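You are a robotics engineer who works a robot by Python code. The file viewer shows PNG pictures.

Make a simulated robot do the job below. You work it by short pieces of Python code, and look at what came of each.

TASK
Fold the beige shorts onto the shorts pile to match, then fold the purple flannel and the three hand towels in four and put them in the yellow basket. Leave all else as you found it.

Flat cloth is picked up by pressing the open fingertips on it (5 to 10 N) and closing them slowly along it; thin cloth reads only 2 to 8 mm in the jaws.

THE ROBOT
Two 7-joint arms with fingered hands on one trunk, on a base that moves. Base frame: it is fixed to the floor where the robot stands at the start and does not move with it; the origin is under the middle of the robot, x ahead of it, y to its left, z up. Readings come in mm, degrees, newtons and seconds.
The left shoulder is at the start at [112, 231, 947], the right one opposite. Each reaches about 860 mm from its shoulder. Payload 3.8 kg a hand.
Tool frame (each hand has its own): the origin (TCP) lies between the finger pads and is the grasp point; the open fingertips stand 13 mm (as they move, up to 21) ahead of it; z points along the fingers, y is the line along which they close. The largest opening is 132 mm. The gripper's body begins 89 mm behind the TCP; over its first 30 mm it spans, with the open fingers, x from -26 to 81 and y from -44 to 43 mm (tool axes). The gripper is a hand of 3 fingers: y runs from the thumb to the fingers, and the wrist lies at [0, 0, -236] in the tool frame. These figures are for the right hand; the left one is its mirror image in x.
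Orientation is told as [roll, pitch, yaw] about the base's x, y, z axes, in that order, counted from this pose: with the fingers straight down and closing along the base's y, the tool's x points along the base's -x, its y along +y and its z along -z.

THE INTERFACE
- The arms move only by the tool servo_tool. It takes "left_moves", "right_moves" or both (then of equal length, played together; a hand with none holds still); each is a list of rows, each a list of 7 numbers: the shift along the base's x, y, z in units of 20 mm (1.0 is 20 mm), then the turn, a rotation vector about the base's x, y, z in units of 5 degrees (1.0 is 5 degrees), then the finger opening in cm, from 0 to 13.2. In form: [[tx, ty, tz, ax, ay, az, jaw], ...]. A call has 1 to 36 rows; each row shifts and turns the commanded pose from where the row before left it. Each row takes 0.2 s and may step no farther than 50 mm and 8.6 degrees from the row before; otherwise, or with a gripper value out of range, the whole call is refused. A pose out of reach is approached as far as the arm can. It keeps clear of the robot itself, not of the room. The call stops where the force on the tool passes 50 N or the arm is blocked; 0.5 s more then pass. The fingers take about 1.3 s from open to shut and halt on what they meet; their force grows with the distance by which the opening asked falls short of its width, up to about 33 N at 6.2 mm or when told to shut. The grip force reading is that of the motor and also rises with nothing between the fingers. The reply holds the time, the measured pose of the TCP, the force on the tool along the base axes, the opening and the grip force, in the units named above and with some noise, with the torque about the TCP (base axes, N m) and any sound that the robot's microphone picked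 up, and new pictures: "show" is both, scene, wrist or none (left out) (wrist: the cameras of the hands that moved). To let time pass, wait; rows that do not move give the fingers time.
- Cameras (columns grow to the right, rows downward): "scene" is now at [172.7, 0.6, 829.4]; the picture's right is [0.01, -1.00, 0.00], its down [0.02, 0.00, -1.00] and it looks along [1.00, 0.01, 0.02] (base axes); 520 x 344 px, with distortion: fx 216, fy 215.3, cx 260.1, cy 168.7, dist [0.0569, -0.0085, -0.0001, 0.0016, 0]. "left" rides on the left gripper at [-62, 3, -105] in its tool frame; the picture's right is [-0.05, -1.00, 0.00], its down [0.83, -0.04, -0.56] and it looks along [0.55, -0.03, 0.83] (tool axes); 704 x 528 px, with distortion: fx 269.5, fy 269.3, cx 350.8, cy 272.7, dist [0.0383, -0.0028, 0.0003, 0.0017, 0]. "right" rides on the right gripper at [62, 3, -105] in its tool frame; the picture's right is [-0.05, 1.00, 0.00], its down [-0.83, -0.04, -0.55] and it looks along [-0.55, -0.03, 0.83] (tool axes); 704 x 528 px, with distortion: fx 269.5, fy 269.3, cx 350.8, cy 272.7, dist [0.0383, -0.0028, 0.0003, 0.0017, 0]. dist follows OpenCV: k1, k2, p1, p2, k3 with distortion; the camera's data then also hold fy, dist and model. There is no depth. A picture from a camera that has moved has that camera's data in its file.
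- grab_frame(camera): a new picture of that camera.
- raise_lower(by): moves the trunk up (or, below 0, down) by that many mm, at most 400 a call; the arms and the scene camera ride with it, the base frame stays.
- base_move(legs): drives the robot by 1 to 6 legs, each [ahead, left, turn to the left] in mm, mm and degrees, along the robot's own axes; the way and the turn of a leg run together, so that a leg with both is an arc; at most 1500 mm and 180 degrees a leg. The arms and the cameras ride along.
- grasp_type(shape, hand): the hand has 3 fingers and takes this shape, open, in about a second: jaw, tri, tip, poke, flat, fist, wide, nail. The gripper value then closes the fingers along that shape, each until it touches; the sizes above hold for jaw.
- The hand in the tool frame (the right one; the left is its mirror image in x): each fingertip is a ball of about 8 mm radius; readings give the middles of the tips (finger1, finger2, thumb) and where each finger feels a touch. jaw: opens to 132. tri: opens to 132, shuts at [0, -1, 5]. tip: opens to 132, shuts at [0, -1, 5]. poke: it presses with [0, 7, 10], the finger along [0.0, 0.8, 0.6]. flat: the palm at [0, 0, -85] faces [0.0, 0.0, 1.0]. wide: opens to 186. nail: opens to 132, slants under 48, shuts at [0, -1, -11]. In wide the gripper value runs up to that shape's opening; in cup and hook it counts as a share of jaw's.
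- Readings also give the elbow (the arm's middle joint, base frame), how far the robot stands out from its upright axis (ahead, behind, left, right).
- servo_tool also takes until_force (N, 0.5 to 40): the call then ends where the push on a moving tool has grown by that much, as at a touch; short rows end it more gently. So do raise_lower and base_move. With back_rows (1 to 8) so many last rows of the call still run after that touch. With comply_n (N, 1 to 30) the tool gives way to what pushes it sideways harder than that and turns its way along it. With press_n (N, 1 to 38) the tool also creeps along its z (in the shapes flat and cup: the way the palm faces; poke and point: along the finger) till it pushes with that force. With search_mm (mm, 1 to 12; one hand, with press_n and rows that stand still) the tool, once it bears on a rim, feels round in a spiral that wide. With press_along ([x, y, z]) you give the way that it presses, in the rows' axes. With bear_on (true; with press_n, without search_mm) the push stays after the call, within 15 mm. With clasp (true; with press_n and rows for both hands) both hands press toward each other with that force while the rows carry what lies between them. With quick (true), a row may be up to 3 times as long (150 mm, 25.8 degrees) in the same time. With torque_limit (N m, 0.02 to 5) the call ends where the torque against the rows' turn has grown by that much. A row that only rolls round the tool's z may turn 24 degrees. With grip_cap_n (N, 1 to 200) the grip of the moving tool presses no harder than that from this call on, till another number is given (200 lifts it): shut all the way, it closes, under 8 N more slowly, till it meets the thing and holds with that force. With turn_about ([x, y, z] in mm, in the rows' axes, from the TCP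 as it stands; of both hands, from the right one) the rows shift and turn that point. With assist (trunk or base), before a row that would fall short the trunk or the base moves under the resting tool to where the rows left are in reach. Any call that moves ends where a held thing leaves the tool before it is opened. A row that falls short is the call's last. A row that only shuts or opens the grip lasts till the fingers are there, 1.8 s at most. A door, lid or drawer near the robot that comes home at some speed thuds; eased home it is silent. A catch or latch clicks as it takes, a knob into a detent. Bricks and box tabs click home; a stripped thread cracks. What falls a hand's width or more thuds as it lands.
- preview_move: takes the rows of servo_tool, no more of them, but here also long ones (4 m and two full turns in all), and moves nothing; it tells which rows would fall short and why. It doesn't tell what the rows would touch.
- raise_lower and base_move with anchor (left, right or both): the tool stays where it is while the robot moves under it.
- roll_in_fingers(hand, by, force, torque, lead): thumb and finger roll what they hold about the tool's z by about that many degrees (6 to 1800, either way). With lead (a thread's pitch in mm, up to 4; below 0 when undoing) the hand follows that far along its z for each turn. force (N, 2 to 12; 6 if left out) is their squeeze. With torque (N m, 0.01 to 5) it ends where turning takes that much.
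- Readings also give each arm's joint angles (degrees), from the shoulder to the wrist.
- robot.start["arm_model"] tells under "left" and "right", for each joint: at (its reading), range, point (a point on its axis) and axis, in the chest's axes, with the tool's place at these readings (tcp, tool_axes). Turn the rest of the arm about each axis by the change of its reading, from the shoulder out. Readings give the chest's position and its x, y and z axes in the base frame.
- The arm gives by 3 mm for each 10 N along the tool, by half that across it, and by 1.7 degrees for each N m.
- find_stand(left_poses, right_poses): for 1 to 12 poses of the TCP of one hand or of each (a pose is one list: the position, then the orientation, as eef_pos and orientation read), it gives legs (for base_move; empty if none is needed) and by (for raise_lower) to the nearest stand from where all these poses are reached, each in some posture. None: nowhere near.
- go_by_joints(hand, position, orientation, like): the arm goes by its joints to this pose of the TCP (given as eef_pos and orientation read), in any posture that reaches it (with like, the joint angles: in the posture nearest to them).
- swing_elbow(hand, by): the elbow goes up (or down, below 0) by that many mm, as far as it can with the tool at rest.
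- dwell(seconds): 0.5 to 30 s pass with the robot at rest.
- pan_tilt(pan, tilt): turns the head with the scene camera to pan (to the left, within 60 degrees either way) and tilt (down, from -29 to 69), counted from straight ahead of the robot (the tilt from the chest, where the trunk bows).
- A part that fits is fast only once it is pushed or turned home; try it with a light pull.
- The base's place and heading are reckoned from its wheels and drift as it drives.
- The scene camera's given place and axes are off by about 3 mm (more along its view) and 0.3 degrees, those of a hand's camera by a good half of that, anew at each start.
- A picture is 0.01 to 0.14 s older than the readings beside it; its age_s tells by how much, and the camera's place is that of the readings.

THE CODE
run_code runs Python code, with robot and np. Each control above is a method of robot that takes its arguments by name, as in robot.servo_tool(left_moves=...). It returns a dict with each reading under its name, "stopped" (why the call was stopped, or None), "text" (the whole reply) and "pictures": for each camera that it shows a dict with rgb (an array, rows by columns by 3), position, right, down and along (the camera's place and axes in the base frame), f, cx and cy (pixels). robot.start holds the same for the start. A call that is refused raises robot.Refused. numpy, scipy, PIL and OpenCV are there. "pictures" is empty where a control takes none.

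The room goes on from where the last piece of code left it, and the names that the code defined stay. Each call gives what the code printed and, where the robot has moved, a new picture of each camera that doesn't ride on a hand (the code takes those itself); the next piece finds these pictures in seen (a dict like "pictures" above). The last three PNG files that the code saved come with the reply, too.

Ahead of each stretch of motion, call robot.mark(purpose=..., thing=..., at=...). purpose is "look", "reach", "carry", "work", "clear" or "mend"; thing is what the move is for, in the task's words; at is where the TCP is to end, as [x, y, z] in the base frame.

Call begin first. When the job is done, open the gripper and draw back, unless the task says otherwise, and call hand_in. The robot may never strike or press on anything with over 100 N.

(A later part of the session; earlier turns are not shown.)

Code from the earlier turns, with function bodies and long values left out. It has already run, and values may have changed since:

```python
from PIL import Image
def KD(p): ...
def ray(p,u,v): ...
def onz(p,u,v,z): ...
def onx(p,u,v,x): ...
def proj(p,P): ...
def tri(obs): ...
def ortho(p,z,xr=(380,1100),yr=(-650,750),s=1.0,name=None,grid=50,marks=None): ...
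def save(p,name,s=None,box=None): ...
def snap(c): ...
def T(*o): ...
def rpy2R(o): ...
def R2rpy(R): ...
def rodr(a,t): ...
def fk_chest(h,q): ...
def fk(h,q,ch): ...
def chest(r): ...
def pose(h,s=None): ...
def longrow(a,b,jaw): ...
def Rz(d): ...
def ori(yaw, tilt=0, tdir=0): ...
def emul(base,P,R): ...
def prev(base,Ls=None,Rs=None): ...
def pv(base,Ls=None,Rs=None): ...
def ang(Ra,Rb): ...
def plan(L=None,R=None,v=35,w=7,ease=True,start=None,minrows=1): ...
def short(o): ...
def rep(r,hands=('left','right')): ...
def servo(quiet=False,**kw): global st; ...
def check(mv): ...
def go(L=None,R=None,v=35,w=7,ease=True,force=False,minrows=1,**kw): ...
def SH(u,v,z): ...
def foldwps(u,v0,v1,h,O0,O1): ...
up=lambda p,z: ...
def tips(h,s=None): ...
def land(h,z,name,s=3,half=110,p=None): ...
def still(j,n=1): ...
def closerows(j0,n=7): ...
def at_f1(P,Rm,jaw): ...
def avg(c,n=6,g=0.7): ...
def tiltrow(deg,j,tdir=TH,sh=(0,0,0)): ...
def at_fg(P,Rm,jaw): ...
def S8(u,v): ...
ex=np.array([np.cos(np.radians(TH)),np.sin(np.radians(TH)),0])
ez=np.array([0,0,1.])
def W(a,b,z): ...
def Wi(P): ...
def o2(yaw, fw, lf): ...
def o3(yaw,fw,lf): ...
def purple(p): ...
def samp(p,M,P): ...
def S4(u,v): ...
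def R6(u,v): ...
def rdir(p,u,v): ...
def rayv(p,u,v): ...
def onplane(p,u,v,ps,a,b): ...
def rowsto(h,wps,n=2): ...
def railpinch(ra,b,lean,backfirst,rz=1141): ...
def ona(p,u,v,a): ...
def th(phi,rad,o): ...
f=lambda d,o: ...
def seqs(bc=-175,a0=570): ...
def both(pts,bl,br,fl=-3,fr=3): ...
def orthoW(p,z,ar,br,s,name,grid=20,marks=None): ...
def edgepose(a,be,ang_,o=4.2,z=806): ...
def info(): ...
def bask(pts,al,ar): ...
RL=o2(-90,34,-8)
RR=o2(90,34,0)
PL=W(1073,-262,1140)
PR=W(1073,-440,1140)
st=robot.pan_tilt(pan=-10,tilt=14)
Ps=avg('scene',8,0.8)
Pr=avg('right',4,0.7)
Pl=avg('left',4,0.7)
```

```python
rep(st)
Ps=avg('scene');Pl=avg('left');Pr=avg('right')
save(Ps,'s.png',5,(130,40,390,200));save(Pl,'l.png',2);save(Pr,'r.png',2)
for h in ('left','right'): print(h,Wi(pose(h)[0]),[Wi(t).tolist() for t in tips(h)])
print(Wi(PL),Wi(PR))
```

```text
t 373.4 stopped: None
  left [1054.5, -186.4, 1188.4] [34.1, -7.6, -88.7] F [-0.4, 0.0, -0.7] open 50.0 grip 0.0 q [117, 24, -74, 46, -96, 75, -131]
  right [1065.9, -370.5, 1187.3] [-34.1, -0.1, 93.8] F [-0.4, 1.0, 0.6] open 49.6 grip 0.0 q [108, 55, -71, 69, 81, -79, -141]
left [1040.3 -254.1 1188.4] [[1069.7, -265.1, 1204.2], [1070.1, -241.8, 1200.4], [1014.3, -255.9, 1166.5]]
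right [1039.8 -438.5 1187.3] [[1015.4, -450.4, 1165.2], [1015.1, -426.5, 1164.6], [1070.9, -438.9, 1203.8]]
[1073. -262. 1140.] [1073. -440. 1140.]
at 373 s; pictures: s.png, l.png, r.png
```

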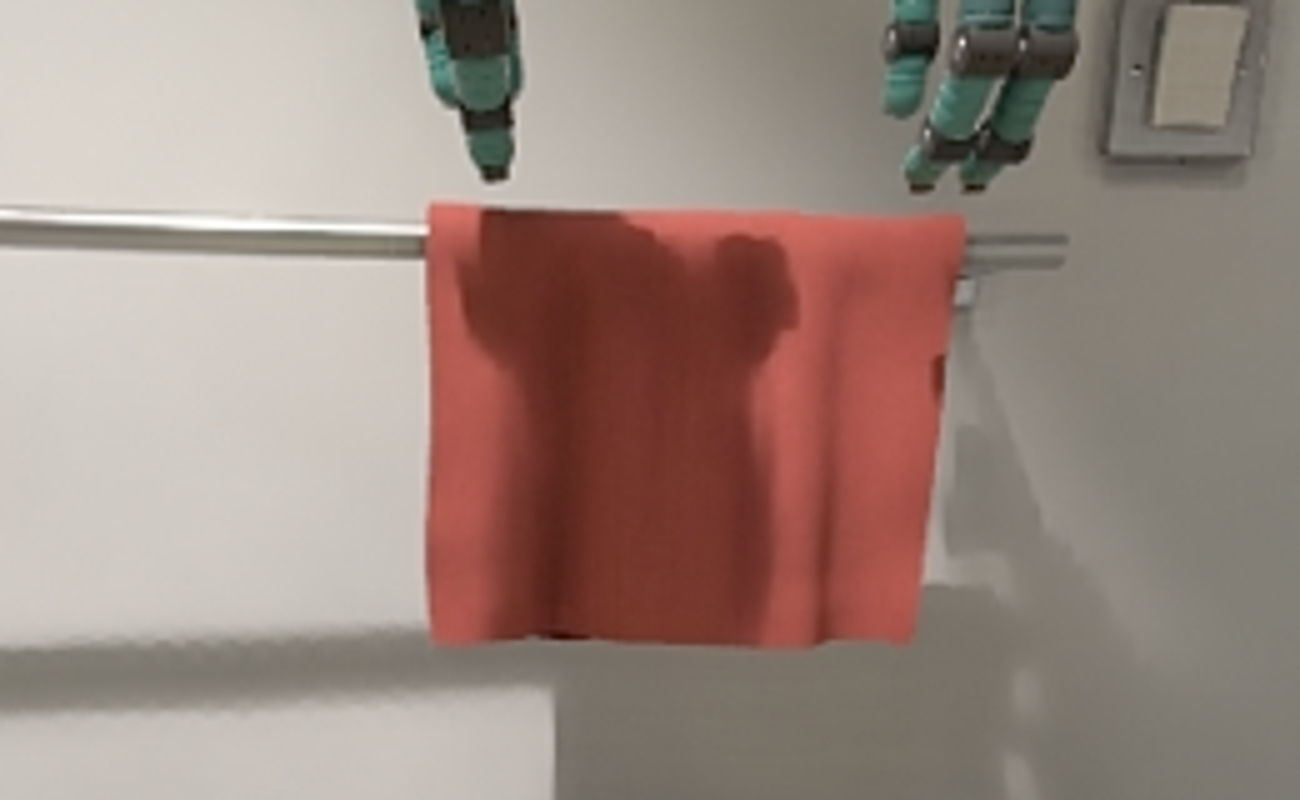

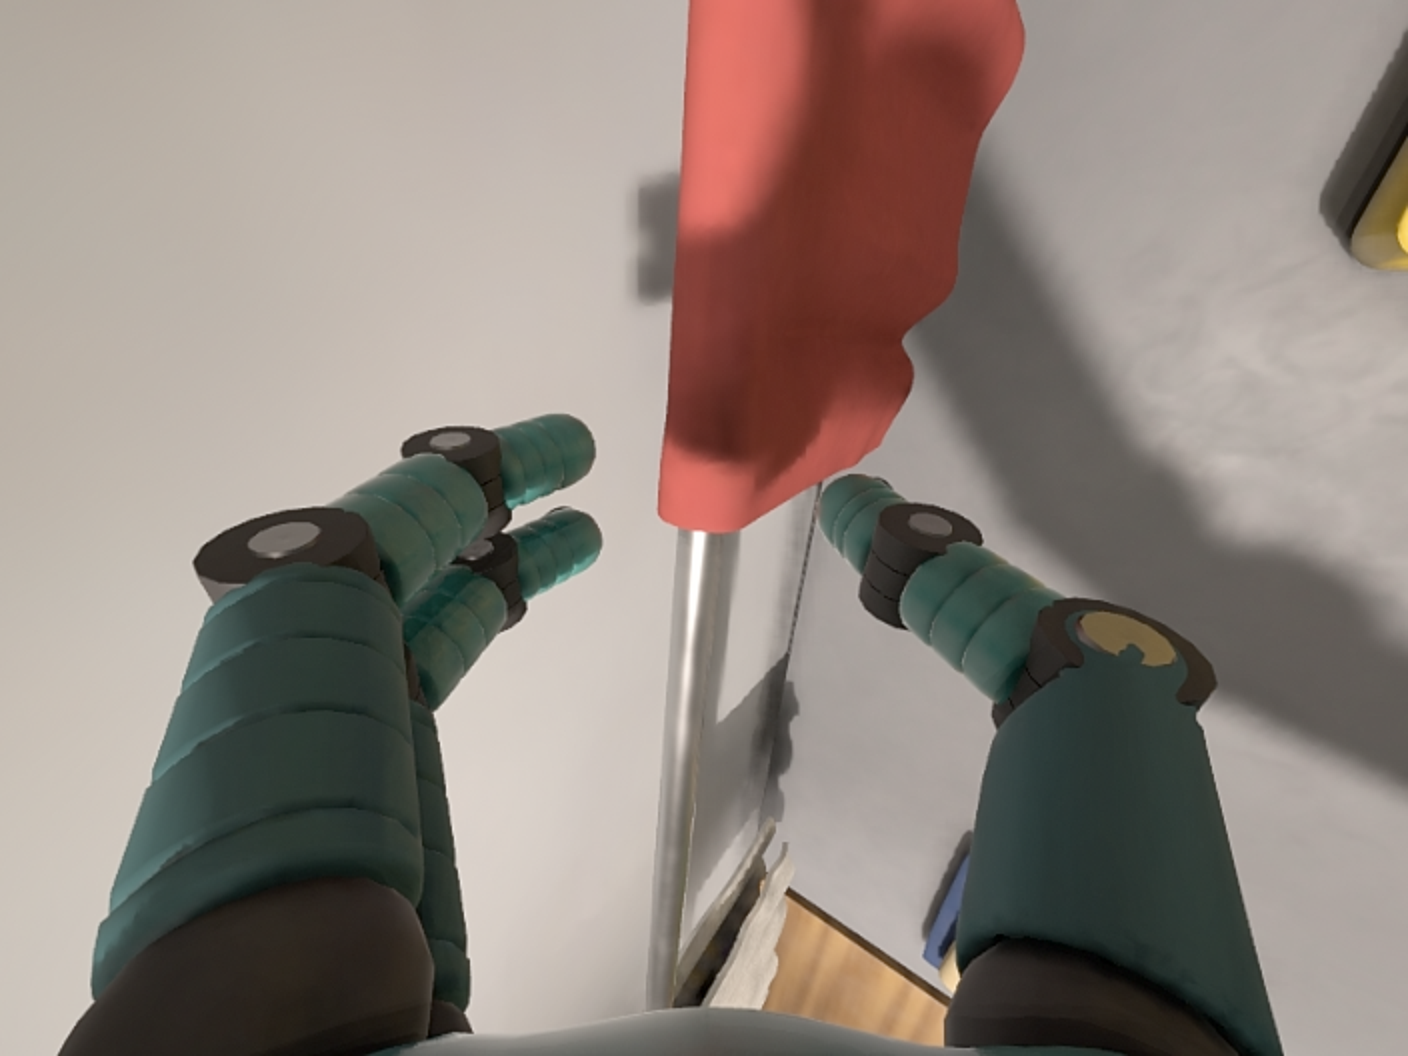

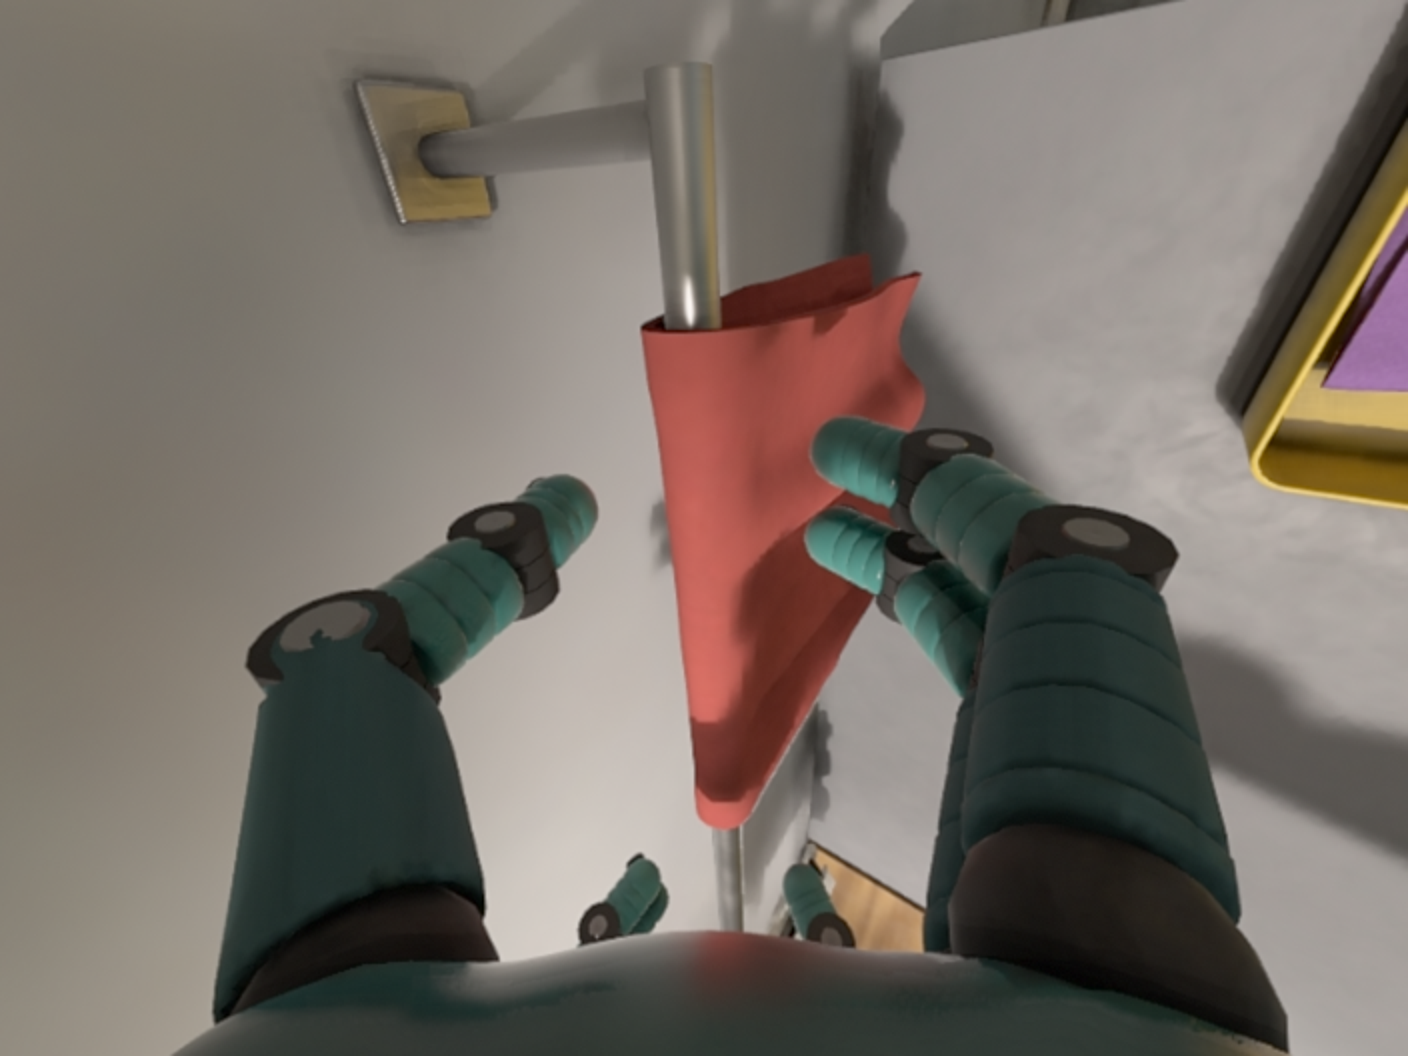

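```python
sc=lambda u,v:(130+u/5,40+v/5)
A,B=sc(10,221),sc(1050,251)
for nm,p,pts in (('R',Pr,[(679,75),(692,315),(729,840),(731,900)]),('L',Pl,[(708,540),(676,850)])):
    for u,v in pts: print(nm,u,v,Wi(onplane(p,u/2,v/2,Ps,A,B)))
print('top corners',ona(Ps,*sc(430,205),1073),ona(Ps,*sc(962,216),1073))
print('hem corners',ona(Ps,*sc(433,645),1062),ona(Ps,*sc(912,643),1062))
# front right corner triangulated
X,e=tri([(Ps,*sc(912,643)),(Pr,920/2,274/2)]);print(Wi(X),e)
for a in (1070,1080,1090,1100): print('back right',a,ona(Pr,868/2,256/2,a))
print(Wi(Pr['position']),Wi(Pl['position']))
```

```text
R 679 75 [1073.7 -520.2 1140.4]
R 692 315 [1073.7 -470.5 1140.7]
R 729 840 [1068.8 -199.6 1141.7]
R 731 900 [1069.3 -131.5 1142.1]
L 708 540 [1064.2 -222.6 1141. ]
L 676 850 [1063.3  -64.4 1141.8]
top corners [1073.  -232.1 1155. ] [1073.  -474.8 1155.2]
hem corners [1062.  -223.7  962.7] [1062.  -459.5  953.6]
[1061.5 -456.9  954.6] [1.  2.8]
back right 1070 [1070.  -470.  1013.7]
back right 1080 [1080.  -466.5  985.2]
back right 1090 [1090.  -463.1  956.8]
back right 1100 [1100.  -459.6  928.3]
[ 979.1 -501.3 1272.3] [ 981.3 -300.9 1283.4]
at 373 s; pictures: none, as the robot has not moved
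```

```python
from PIL import ImageDraw
def drawtips(p,h,name,box,s=4,extra=[]):
    im=Image.fromarray(p['rgb']).crop(box);im=im.resize((im.size[0]*s,im.size[1]*s),Image.BICUBIC);d=ImageDraw.Draw(im)
    for t in tips(h):
        u,v=np.ravel(proj(p,t))[:2];r=8*p['f']/np.dot(t-np.array(p['position']),p['along'])*s
        x,y=(u+.5-box[0])*s,(v+.5-box[1])*s;d.ellipse([x-r,y-r,x+r,y+r],outline=(255,255,0))
    for t in extra:
        u,v=np.ravel(proj(p,t))[:2];r=8*p['f']/np.dot(t-np.array(p['position']),p['along'])*s
        x,y=(u+.5-box[0])*s,(v+.5-box[1])*s;d.ellipse([x-r,y-r,x+r,y+r],outline=(0,0,255))
    im.save(name)
drawtips(Pl,'left','l.png',(240,170,480,400),5,[W(1064,b,1141) for b in (-215,-190,-160)]+[W(1069,-175,1141)])
drawtips(Pr,'right','r.png',(240,80,480,310),5,[W(1073.7,b,1141) for b in (-475,-490)])
```

```text
at 373 s; pictures: l.png, r.png
```

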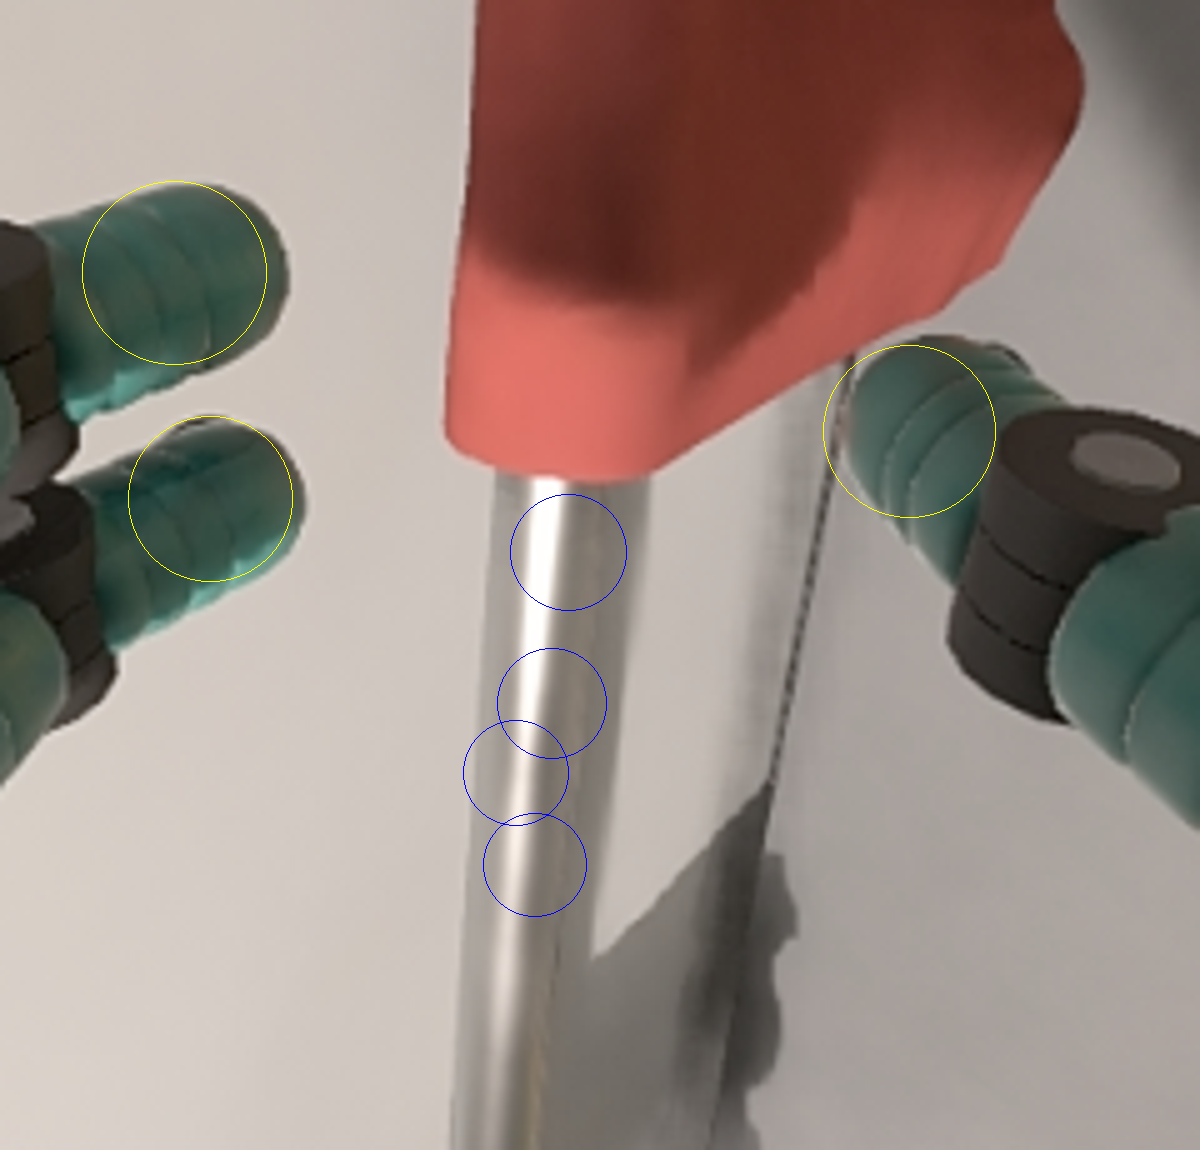

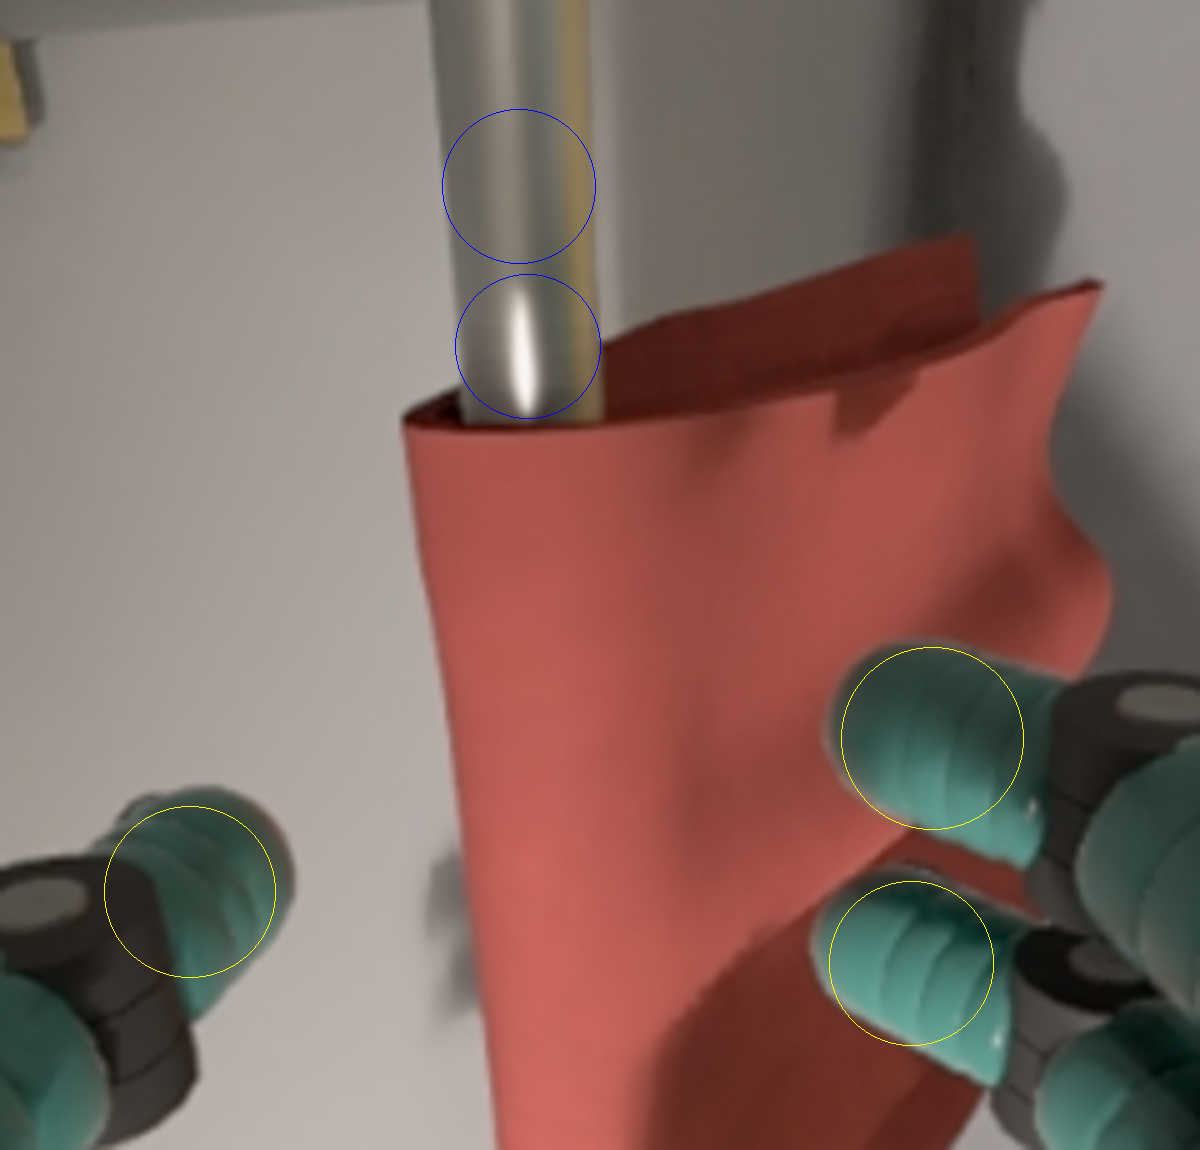

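```python
print(Wi(Ps['position']))
for a in (1078,1084,1090): print(a,ona(Ps,*sc(560,638),a))
for u,v in [(433,645),(480,643),(520,638),(560,632),(620,641),(700,644),(790,648),(850,640),(912,643)]: print(u,v,ona(Ps,*sc(u,v),1060))
# left cam: front-left corner
X,e=tri([(Ps,*sc(433,645)),(Pl,881/2,447/2)]);print('front left',Wi(X),e)
for a in (1070,): print('left edge top',ona(Pl,705/2,532/2,1062), Wi(onz(Pl,705/2,532/2,1152)), 'right edge top',Wi(onz(Pr,690/2,333/2,1152)))
save(Ps,'s.png',10,(205,150,325,185))
```

```text
[ 563.8 -240.9 1085.8]
1078 [1078.  -284.2  959.6]
1084 [1084.  -284.7  958.2]
1090 [1090.  -285.2  956.7]
433 645 [1060.  -223.8  963.1]
480 643 [1060.  -245.3  963.2]
520 638 [1060.  -263.9  964.8]
560 632 [1060.  -282.7  967. ]
620 641 [1060.  -311.3  961.4]
700 644 [1060.  -350.4  958.2]
790 648 [1060.  -395.6  954.3]
850 640 [1060.  -426.3  957.1]
912 643 [1060.  -458.7  954.2]
front left [1058.1 -223.4  963.7] [0.2 0.5]
left edge top [1062.  -228.4 1147.2] [1059.2 -230.9 1152. ] right edge top [1066.5 -468.7 1152. ]
at 373 s; pictures: s.png
```

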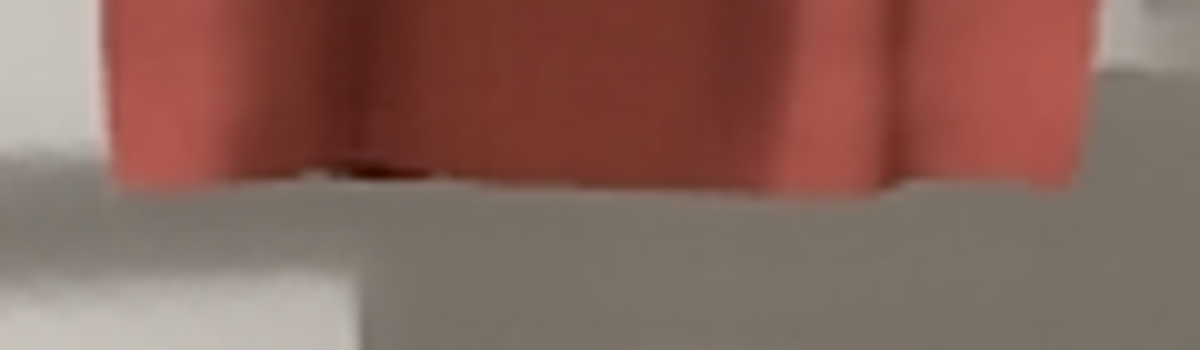

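```python
def fartcp(h,Rm,r0,phi,rad,o):
    Y,Z=Rm[:,1],Rm[:,2];tip=r0+rad*(np.sin(np.radians(phi))*ex+np.cos(np.radians(phi))*ez)
    return tip-(o*5+8)*Y-5*Z if h=='left' else tip+(o*5+9)*Y-4*Z
R0={'left':W(1070,-259,1141),'right':W(1073.2,-440,1141)};RM={'left':RL,'right':RR};PH={'left':100,'right':76}
wp=lambda h,phi,rad,o:(fartcp(h,RM[h],R0[h],phi,rad,o),RM[h],o)
L=[wp('left',56,33,5),wp('left',PH['left']-6,28,5),wp('left',PH['left'],18.3,5)]
R=[wp('right',50,33,5),wp('right',PH['right']-4,28,5),wp('right',PH['right'],18.3,5)]
for x in L+R: print(Wi(x[0]))
mv=plan(L,R,v=16,minrows=8);print(len(mv['left_moves']),check(mv))
# whole rest of the pinch
def rest(h,ph):
    Z=RM[h][:,2];e=R0[h]-4.5*Z
    return [wp(h,(ph+56)/2,18,5),wp(h,56,18,5),wp(h,56,18,3.4),(e,RM[h],1.8),(e-28*Z,RM[h],0)]
print(check(plan(L+rest('left',PH['left']),R+rest('right',PH['right']),v=20)))
```

```text
[1067.2 -259.7 1145.2]
[1067.8 -259.7 1124.8]
[1057.9 -259.7 1123.5]
[1068.1 -440.  1146.5]
[1069.4 -440.  1134. ]
[1060.5 -440.  1129.7]
8 every row is in reach
every row is in reach
at 373 s; pictures: scene
```

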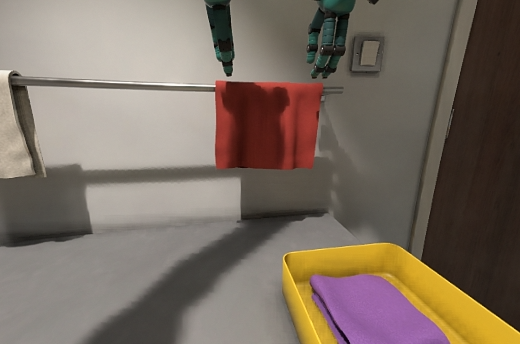

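```python
robot.mark(purpose='reach',thing='red hand towel',at=[float(x) for x in L[-1][0]])
go(L,R,v=16,minrows=8,grip_cap_n=9)
def rinfo():
    for h in ('left','right'):
        t=tips(h);far=(t[0]+t[1])/2 if h=='left' else t[2];near=t[2] if h=='left' else (t[0]+t[1])/2
        o=[]
        for q in (far,near):
            d=Wi(q-R0[h]);o.append((round(float(np.hypot(d[0],d[2])),1),round(float(np.degrees(np.arctan2(d[0],d[2]))))))
        print(h,'far(r,phi)',o[0],'near',o[1],'F',Wi(np.array(st[h+'_wrist_force'])),'open',st[h+'_opening'],'grip',st[h+'_grip_force'])
    print([l for l in st['text'].split('\n') if 'touch' in l])
rinfo()
Ps=avg('scene');Pl=avg('left');Pr=avg('right')
save(Ps,'s.png',5,(130,40,390,200));save(Pl,'l.png',3,(150,100,550,430));save(Pr,'r.png',3,(150,100,550,430))
```

```text
t 375.4 stopped: None
  left [1074.2, -190.1, 1123.7] [34.1, -7.5, -88.7] F [3.0, 1.0, 0.4] open 51.1 grip 0.1 q [112, 21, -77, 44, -98, 69, -130]
  right [1087.4, -370.9, 1129.5] [-34.1, -0.1, 93.7] F [-0.2, 0.1, 0.4] open 50.0 grip 0.1 q [103, 53, -74, 68, 79, -72, -140]
  > left joints allow a turn about the tool's z of: [40.0, -300.0]
  > right joints allow a turn about the tool's z of: [320.0, -30.0]
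left far(r,phi) (21.0, 97) near (53.4, -137) F [3.1 0.8 0.4] open 51.1 grip 0.1
right far(r,phi) (19.7, 75) near (49.8, -133) F [-0.2  0.1  0.4] open 50.0 grip 0.1
[]
at 377 s; pictures: scene, s.png, l.png, r.png
```

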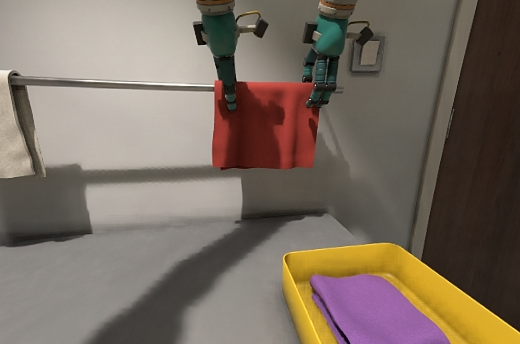

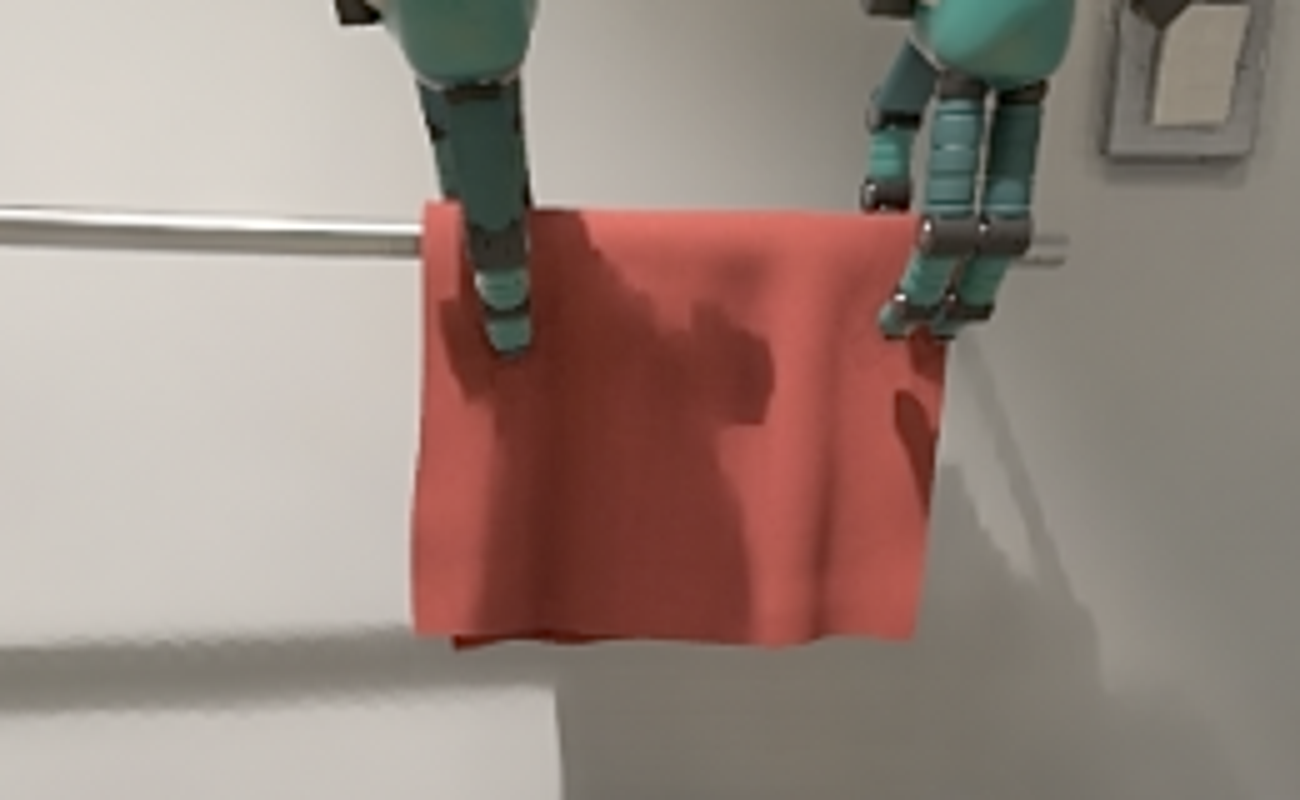

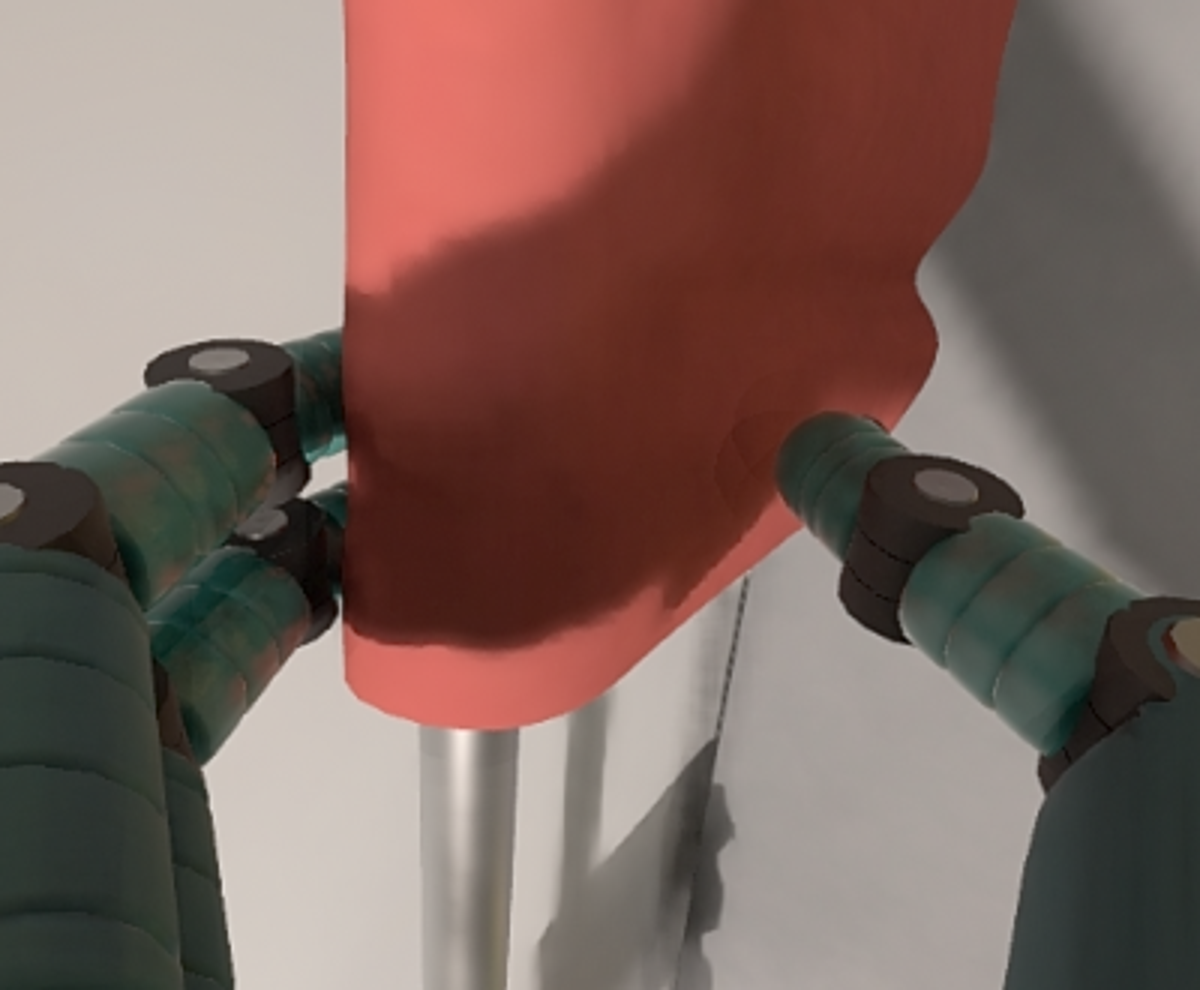

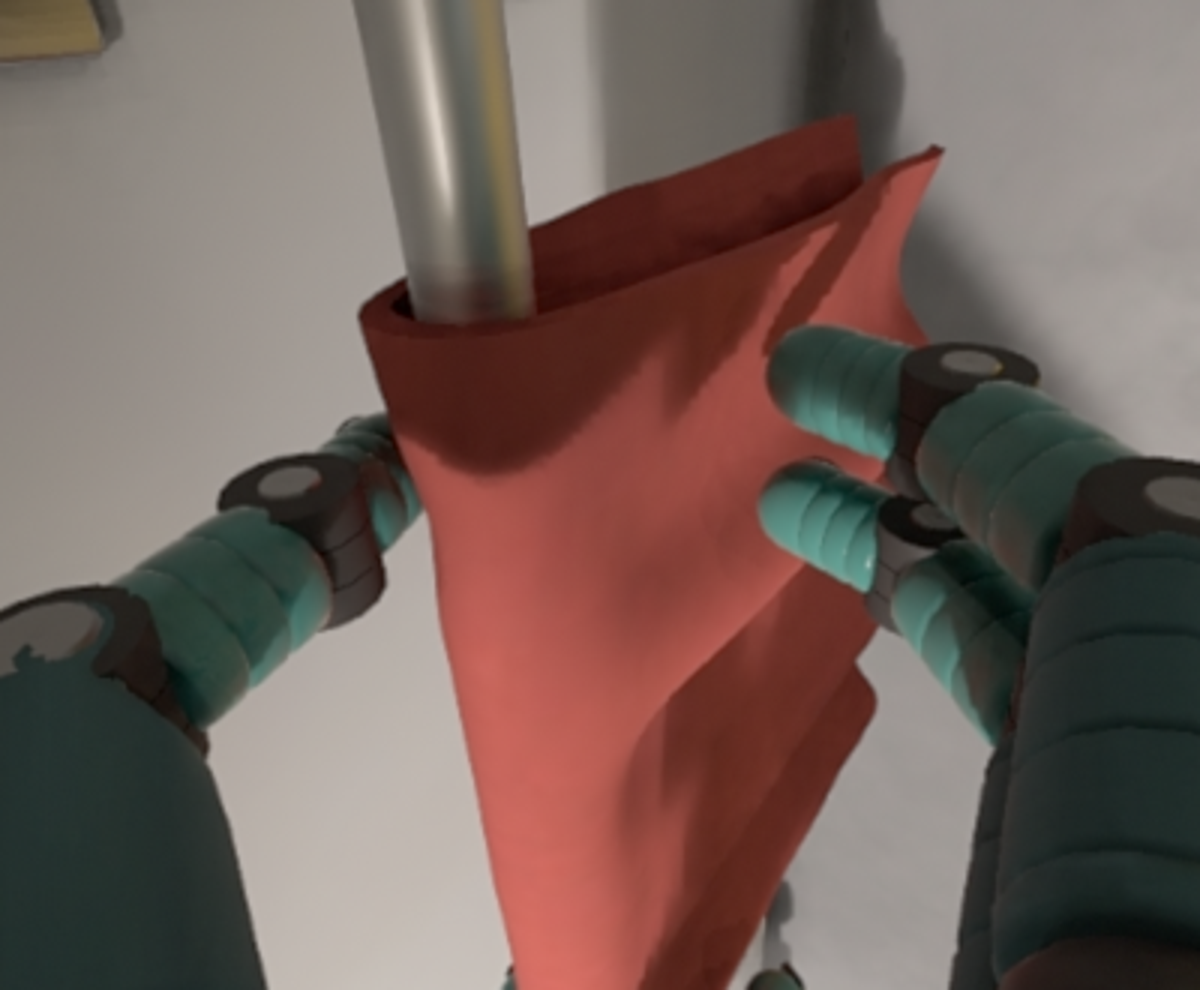

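```python
robot.mark(purpose='work',thing='red hand towel',at=[float(x) for x in wp('left',45,18,5)[0]])
L=[wp('left',97,18,5),wp('left',80,18,5),wp('left',62,18,5),wp('left',45,18,5)]
R=[wp('right',76,16.5,5),wp('right',68,16.5,5),wp('right',60,16.5,5),wp('right',52,16.5,5)]
mv={'left_moves':rowsto('left',L,1),'right_moves':rowsto('right',R,1)}
print(np.round(mv['left_moves'],2),np.round(mv['right_moves'],2));print(check(mv))
servo(**mv);rinfo()
Ps=avg('scene');Pl=avg('left');Pr=avg('right')
save(Ps,'s.png',5,(130,40,390,200));save(Pl,'l.png',3,(150,100,550,430));save(Pr,'r.png',3,(150,100,550,430))
```

```text
[[-0.1 -0.   0.  -0.  -0.   0.   5. ]
 [-0.  -0.   0.3  0.   0.   0.   5. ]
 [-0.1 -0.   0.3  0.   0.   0.   5. ]
 [-0.2 -0.   0.2  0.   0.   0.   5. ]] [[-0.1  0.  -0.  -0.   0.   0.   5. ]
 [-0.  -0.   0.1  0.   0.   0.   5. ]
 [-0.1 -0.   0.1  0.   0.   0.   5. ]
 [-0.1 -0.   0.1  0.   0.   0.   5. ]]
every row is in reach
t 377.9 stopped: None
  left [1068.2, -192.2, 1139.9] [34.6, -7.6, -88.6] F [3.7, 0.2, 2.6] open 49.6 grip 0.2 q [113, 22, -76, 47, -98, 70, -129]
  right [1081.9, -372.6, 1135.6] [-34.0, -0.1, 93.7] F [2.9, -0.7, 1.1] open 50.7 grip 0.0 q [104, 54, -73, 69, 80, -73, -140]
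  > left joints allow a turn about the tool's z of: [40.0, -300.0]
  > right joints allow a turn about the tool's z of: [320.0, -30.0]
left far(r,phi) (19.0, 48) near (48.2, -119) F [ 3.7 -0.   2.6] open 49.6 grip 0.2
right far(r,phi) (17.6, 51) near (50.4, -123) F [ 2.8 -0.9  1.1] open 50.7 grip 0.0
[]
at 384 s; pictures: scene, s.png, l.png, r.png
```

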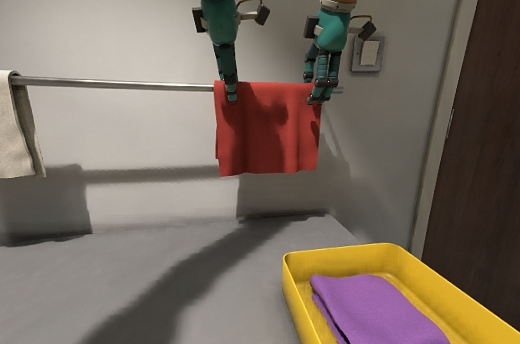

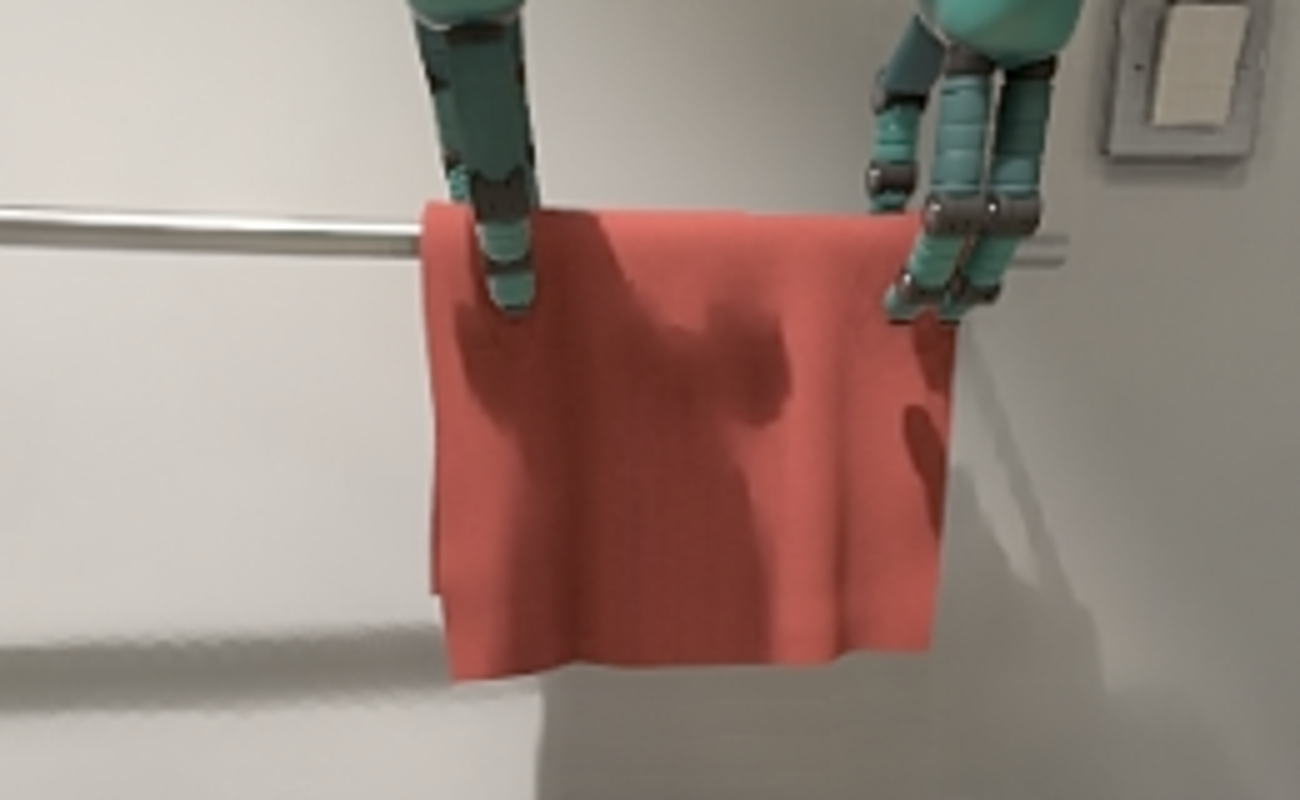

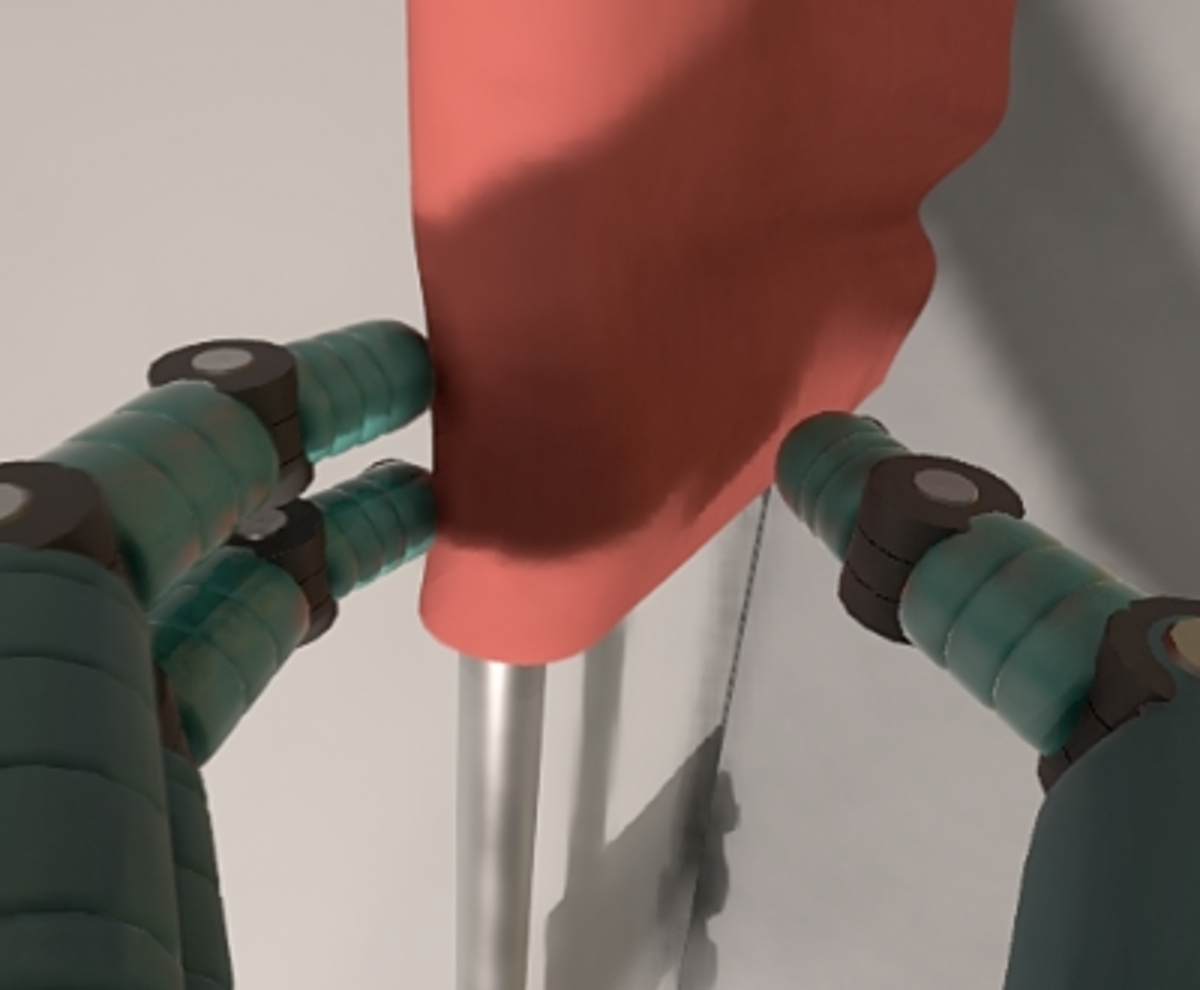

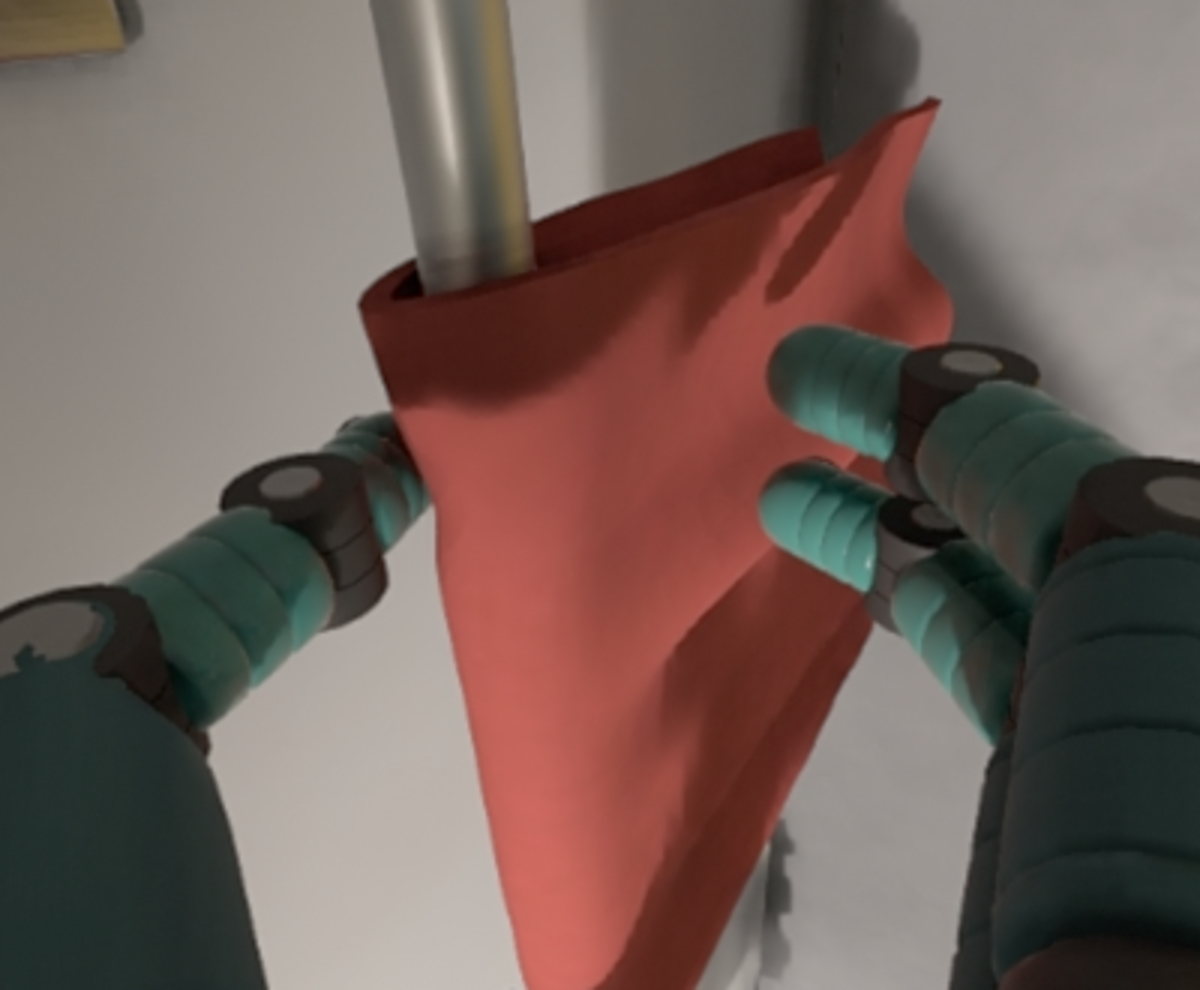

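```python
def closeup(h,ph,rad):
    Z=RM[h][:,2];e=R0[h]-6.5*Z
    return [wp(h,ph,rad,3.6),wp(h,ph,rad,2.2),(e,RM[h],1.5),(e,RM[h],0.8),(e-4*Z,RM[h],0.4),(e-13*Z,RM[h],0),(e-27*Z,RM[h],0)]
L=closeup('left',46,18.5);R=closeup('right',51,17)
robot.mark(purpose='reach',thing='red hand towel',at=[float(x) for x in L[-1][0]])
mv={'left_moves':rowsto('left',L,2),'right_moves':rowsto('right',R,2)}
c=check(mv);print(c)
if 'every row' in c:
    servo(**mv,grip_cap_n=9);rinfo()
Ps=avg('scene');Pl=avg('left');Pr=avg('right')
save(Ps,'s.png',5,(130,40,390,200));save(Pl,'l.png',3,(150,100,550,430));save(Pr,'r.png',3,(150,100,550,430))
```

```text
every row is in reach
t 387.7 stopped: None
  left [1063.6, -186.5, 1168.4] [34.2, -7.5, -88.5] F [0.2, 0.2, 0.8] open 11.0 grip 9.4 q [116, 23, -75, 45, -96, 72, -131]
  right [1081.6, -370.8, 1169.5] [-34.1, 0.0, 93.7] F [0.0, 0.3, -0.9] open 9.4 grip 8.9 q [106, 53, -72, 66, 81, -76, -142]
  > left joints allow a turn about the tool's z of: [40.0, -300.0]
  > right joints allow a turn about the tool's z of: [320.0, -30.0]
left far(r,phi) (32.8, -10) near (34.3, -48) F [0.2 0.2 0.8] open 11.0 grip 9.4
right far(r,phi) (32.8, -18) near (31.8, -54) F [ 0.   0.3 -0.9] open 9.4 grip 8.9
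[]
at 389 s; pictures: scene, s.png, l.png, r.png
```

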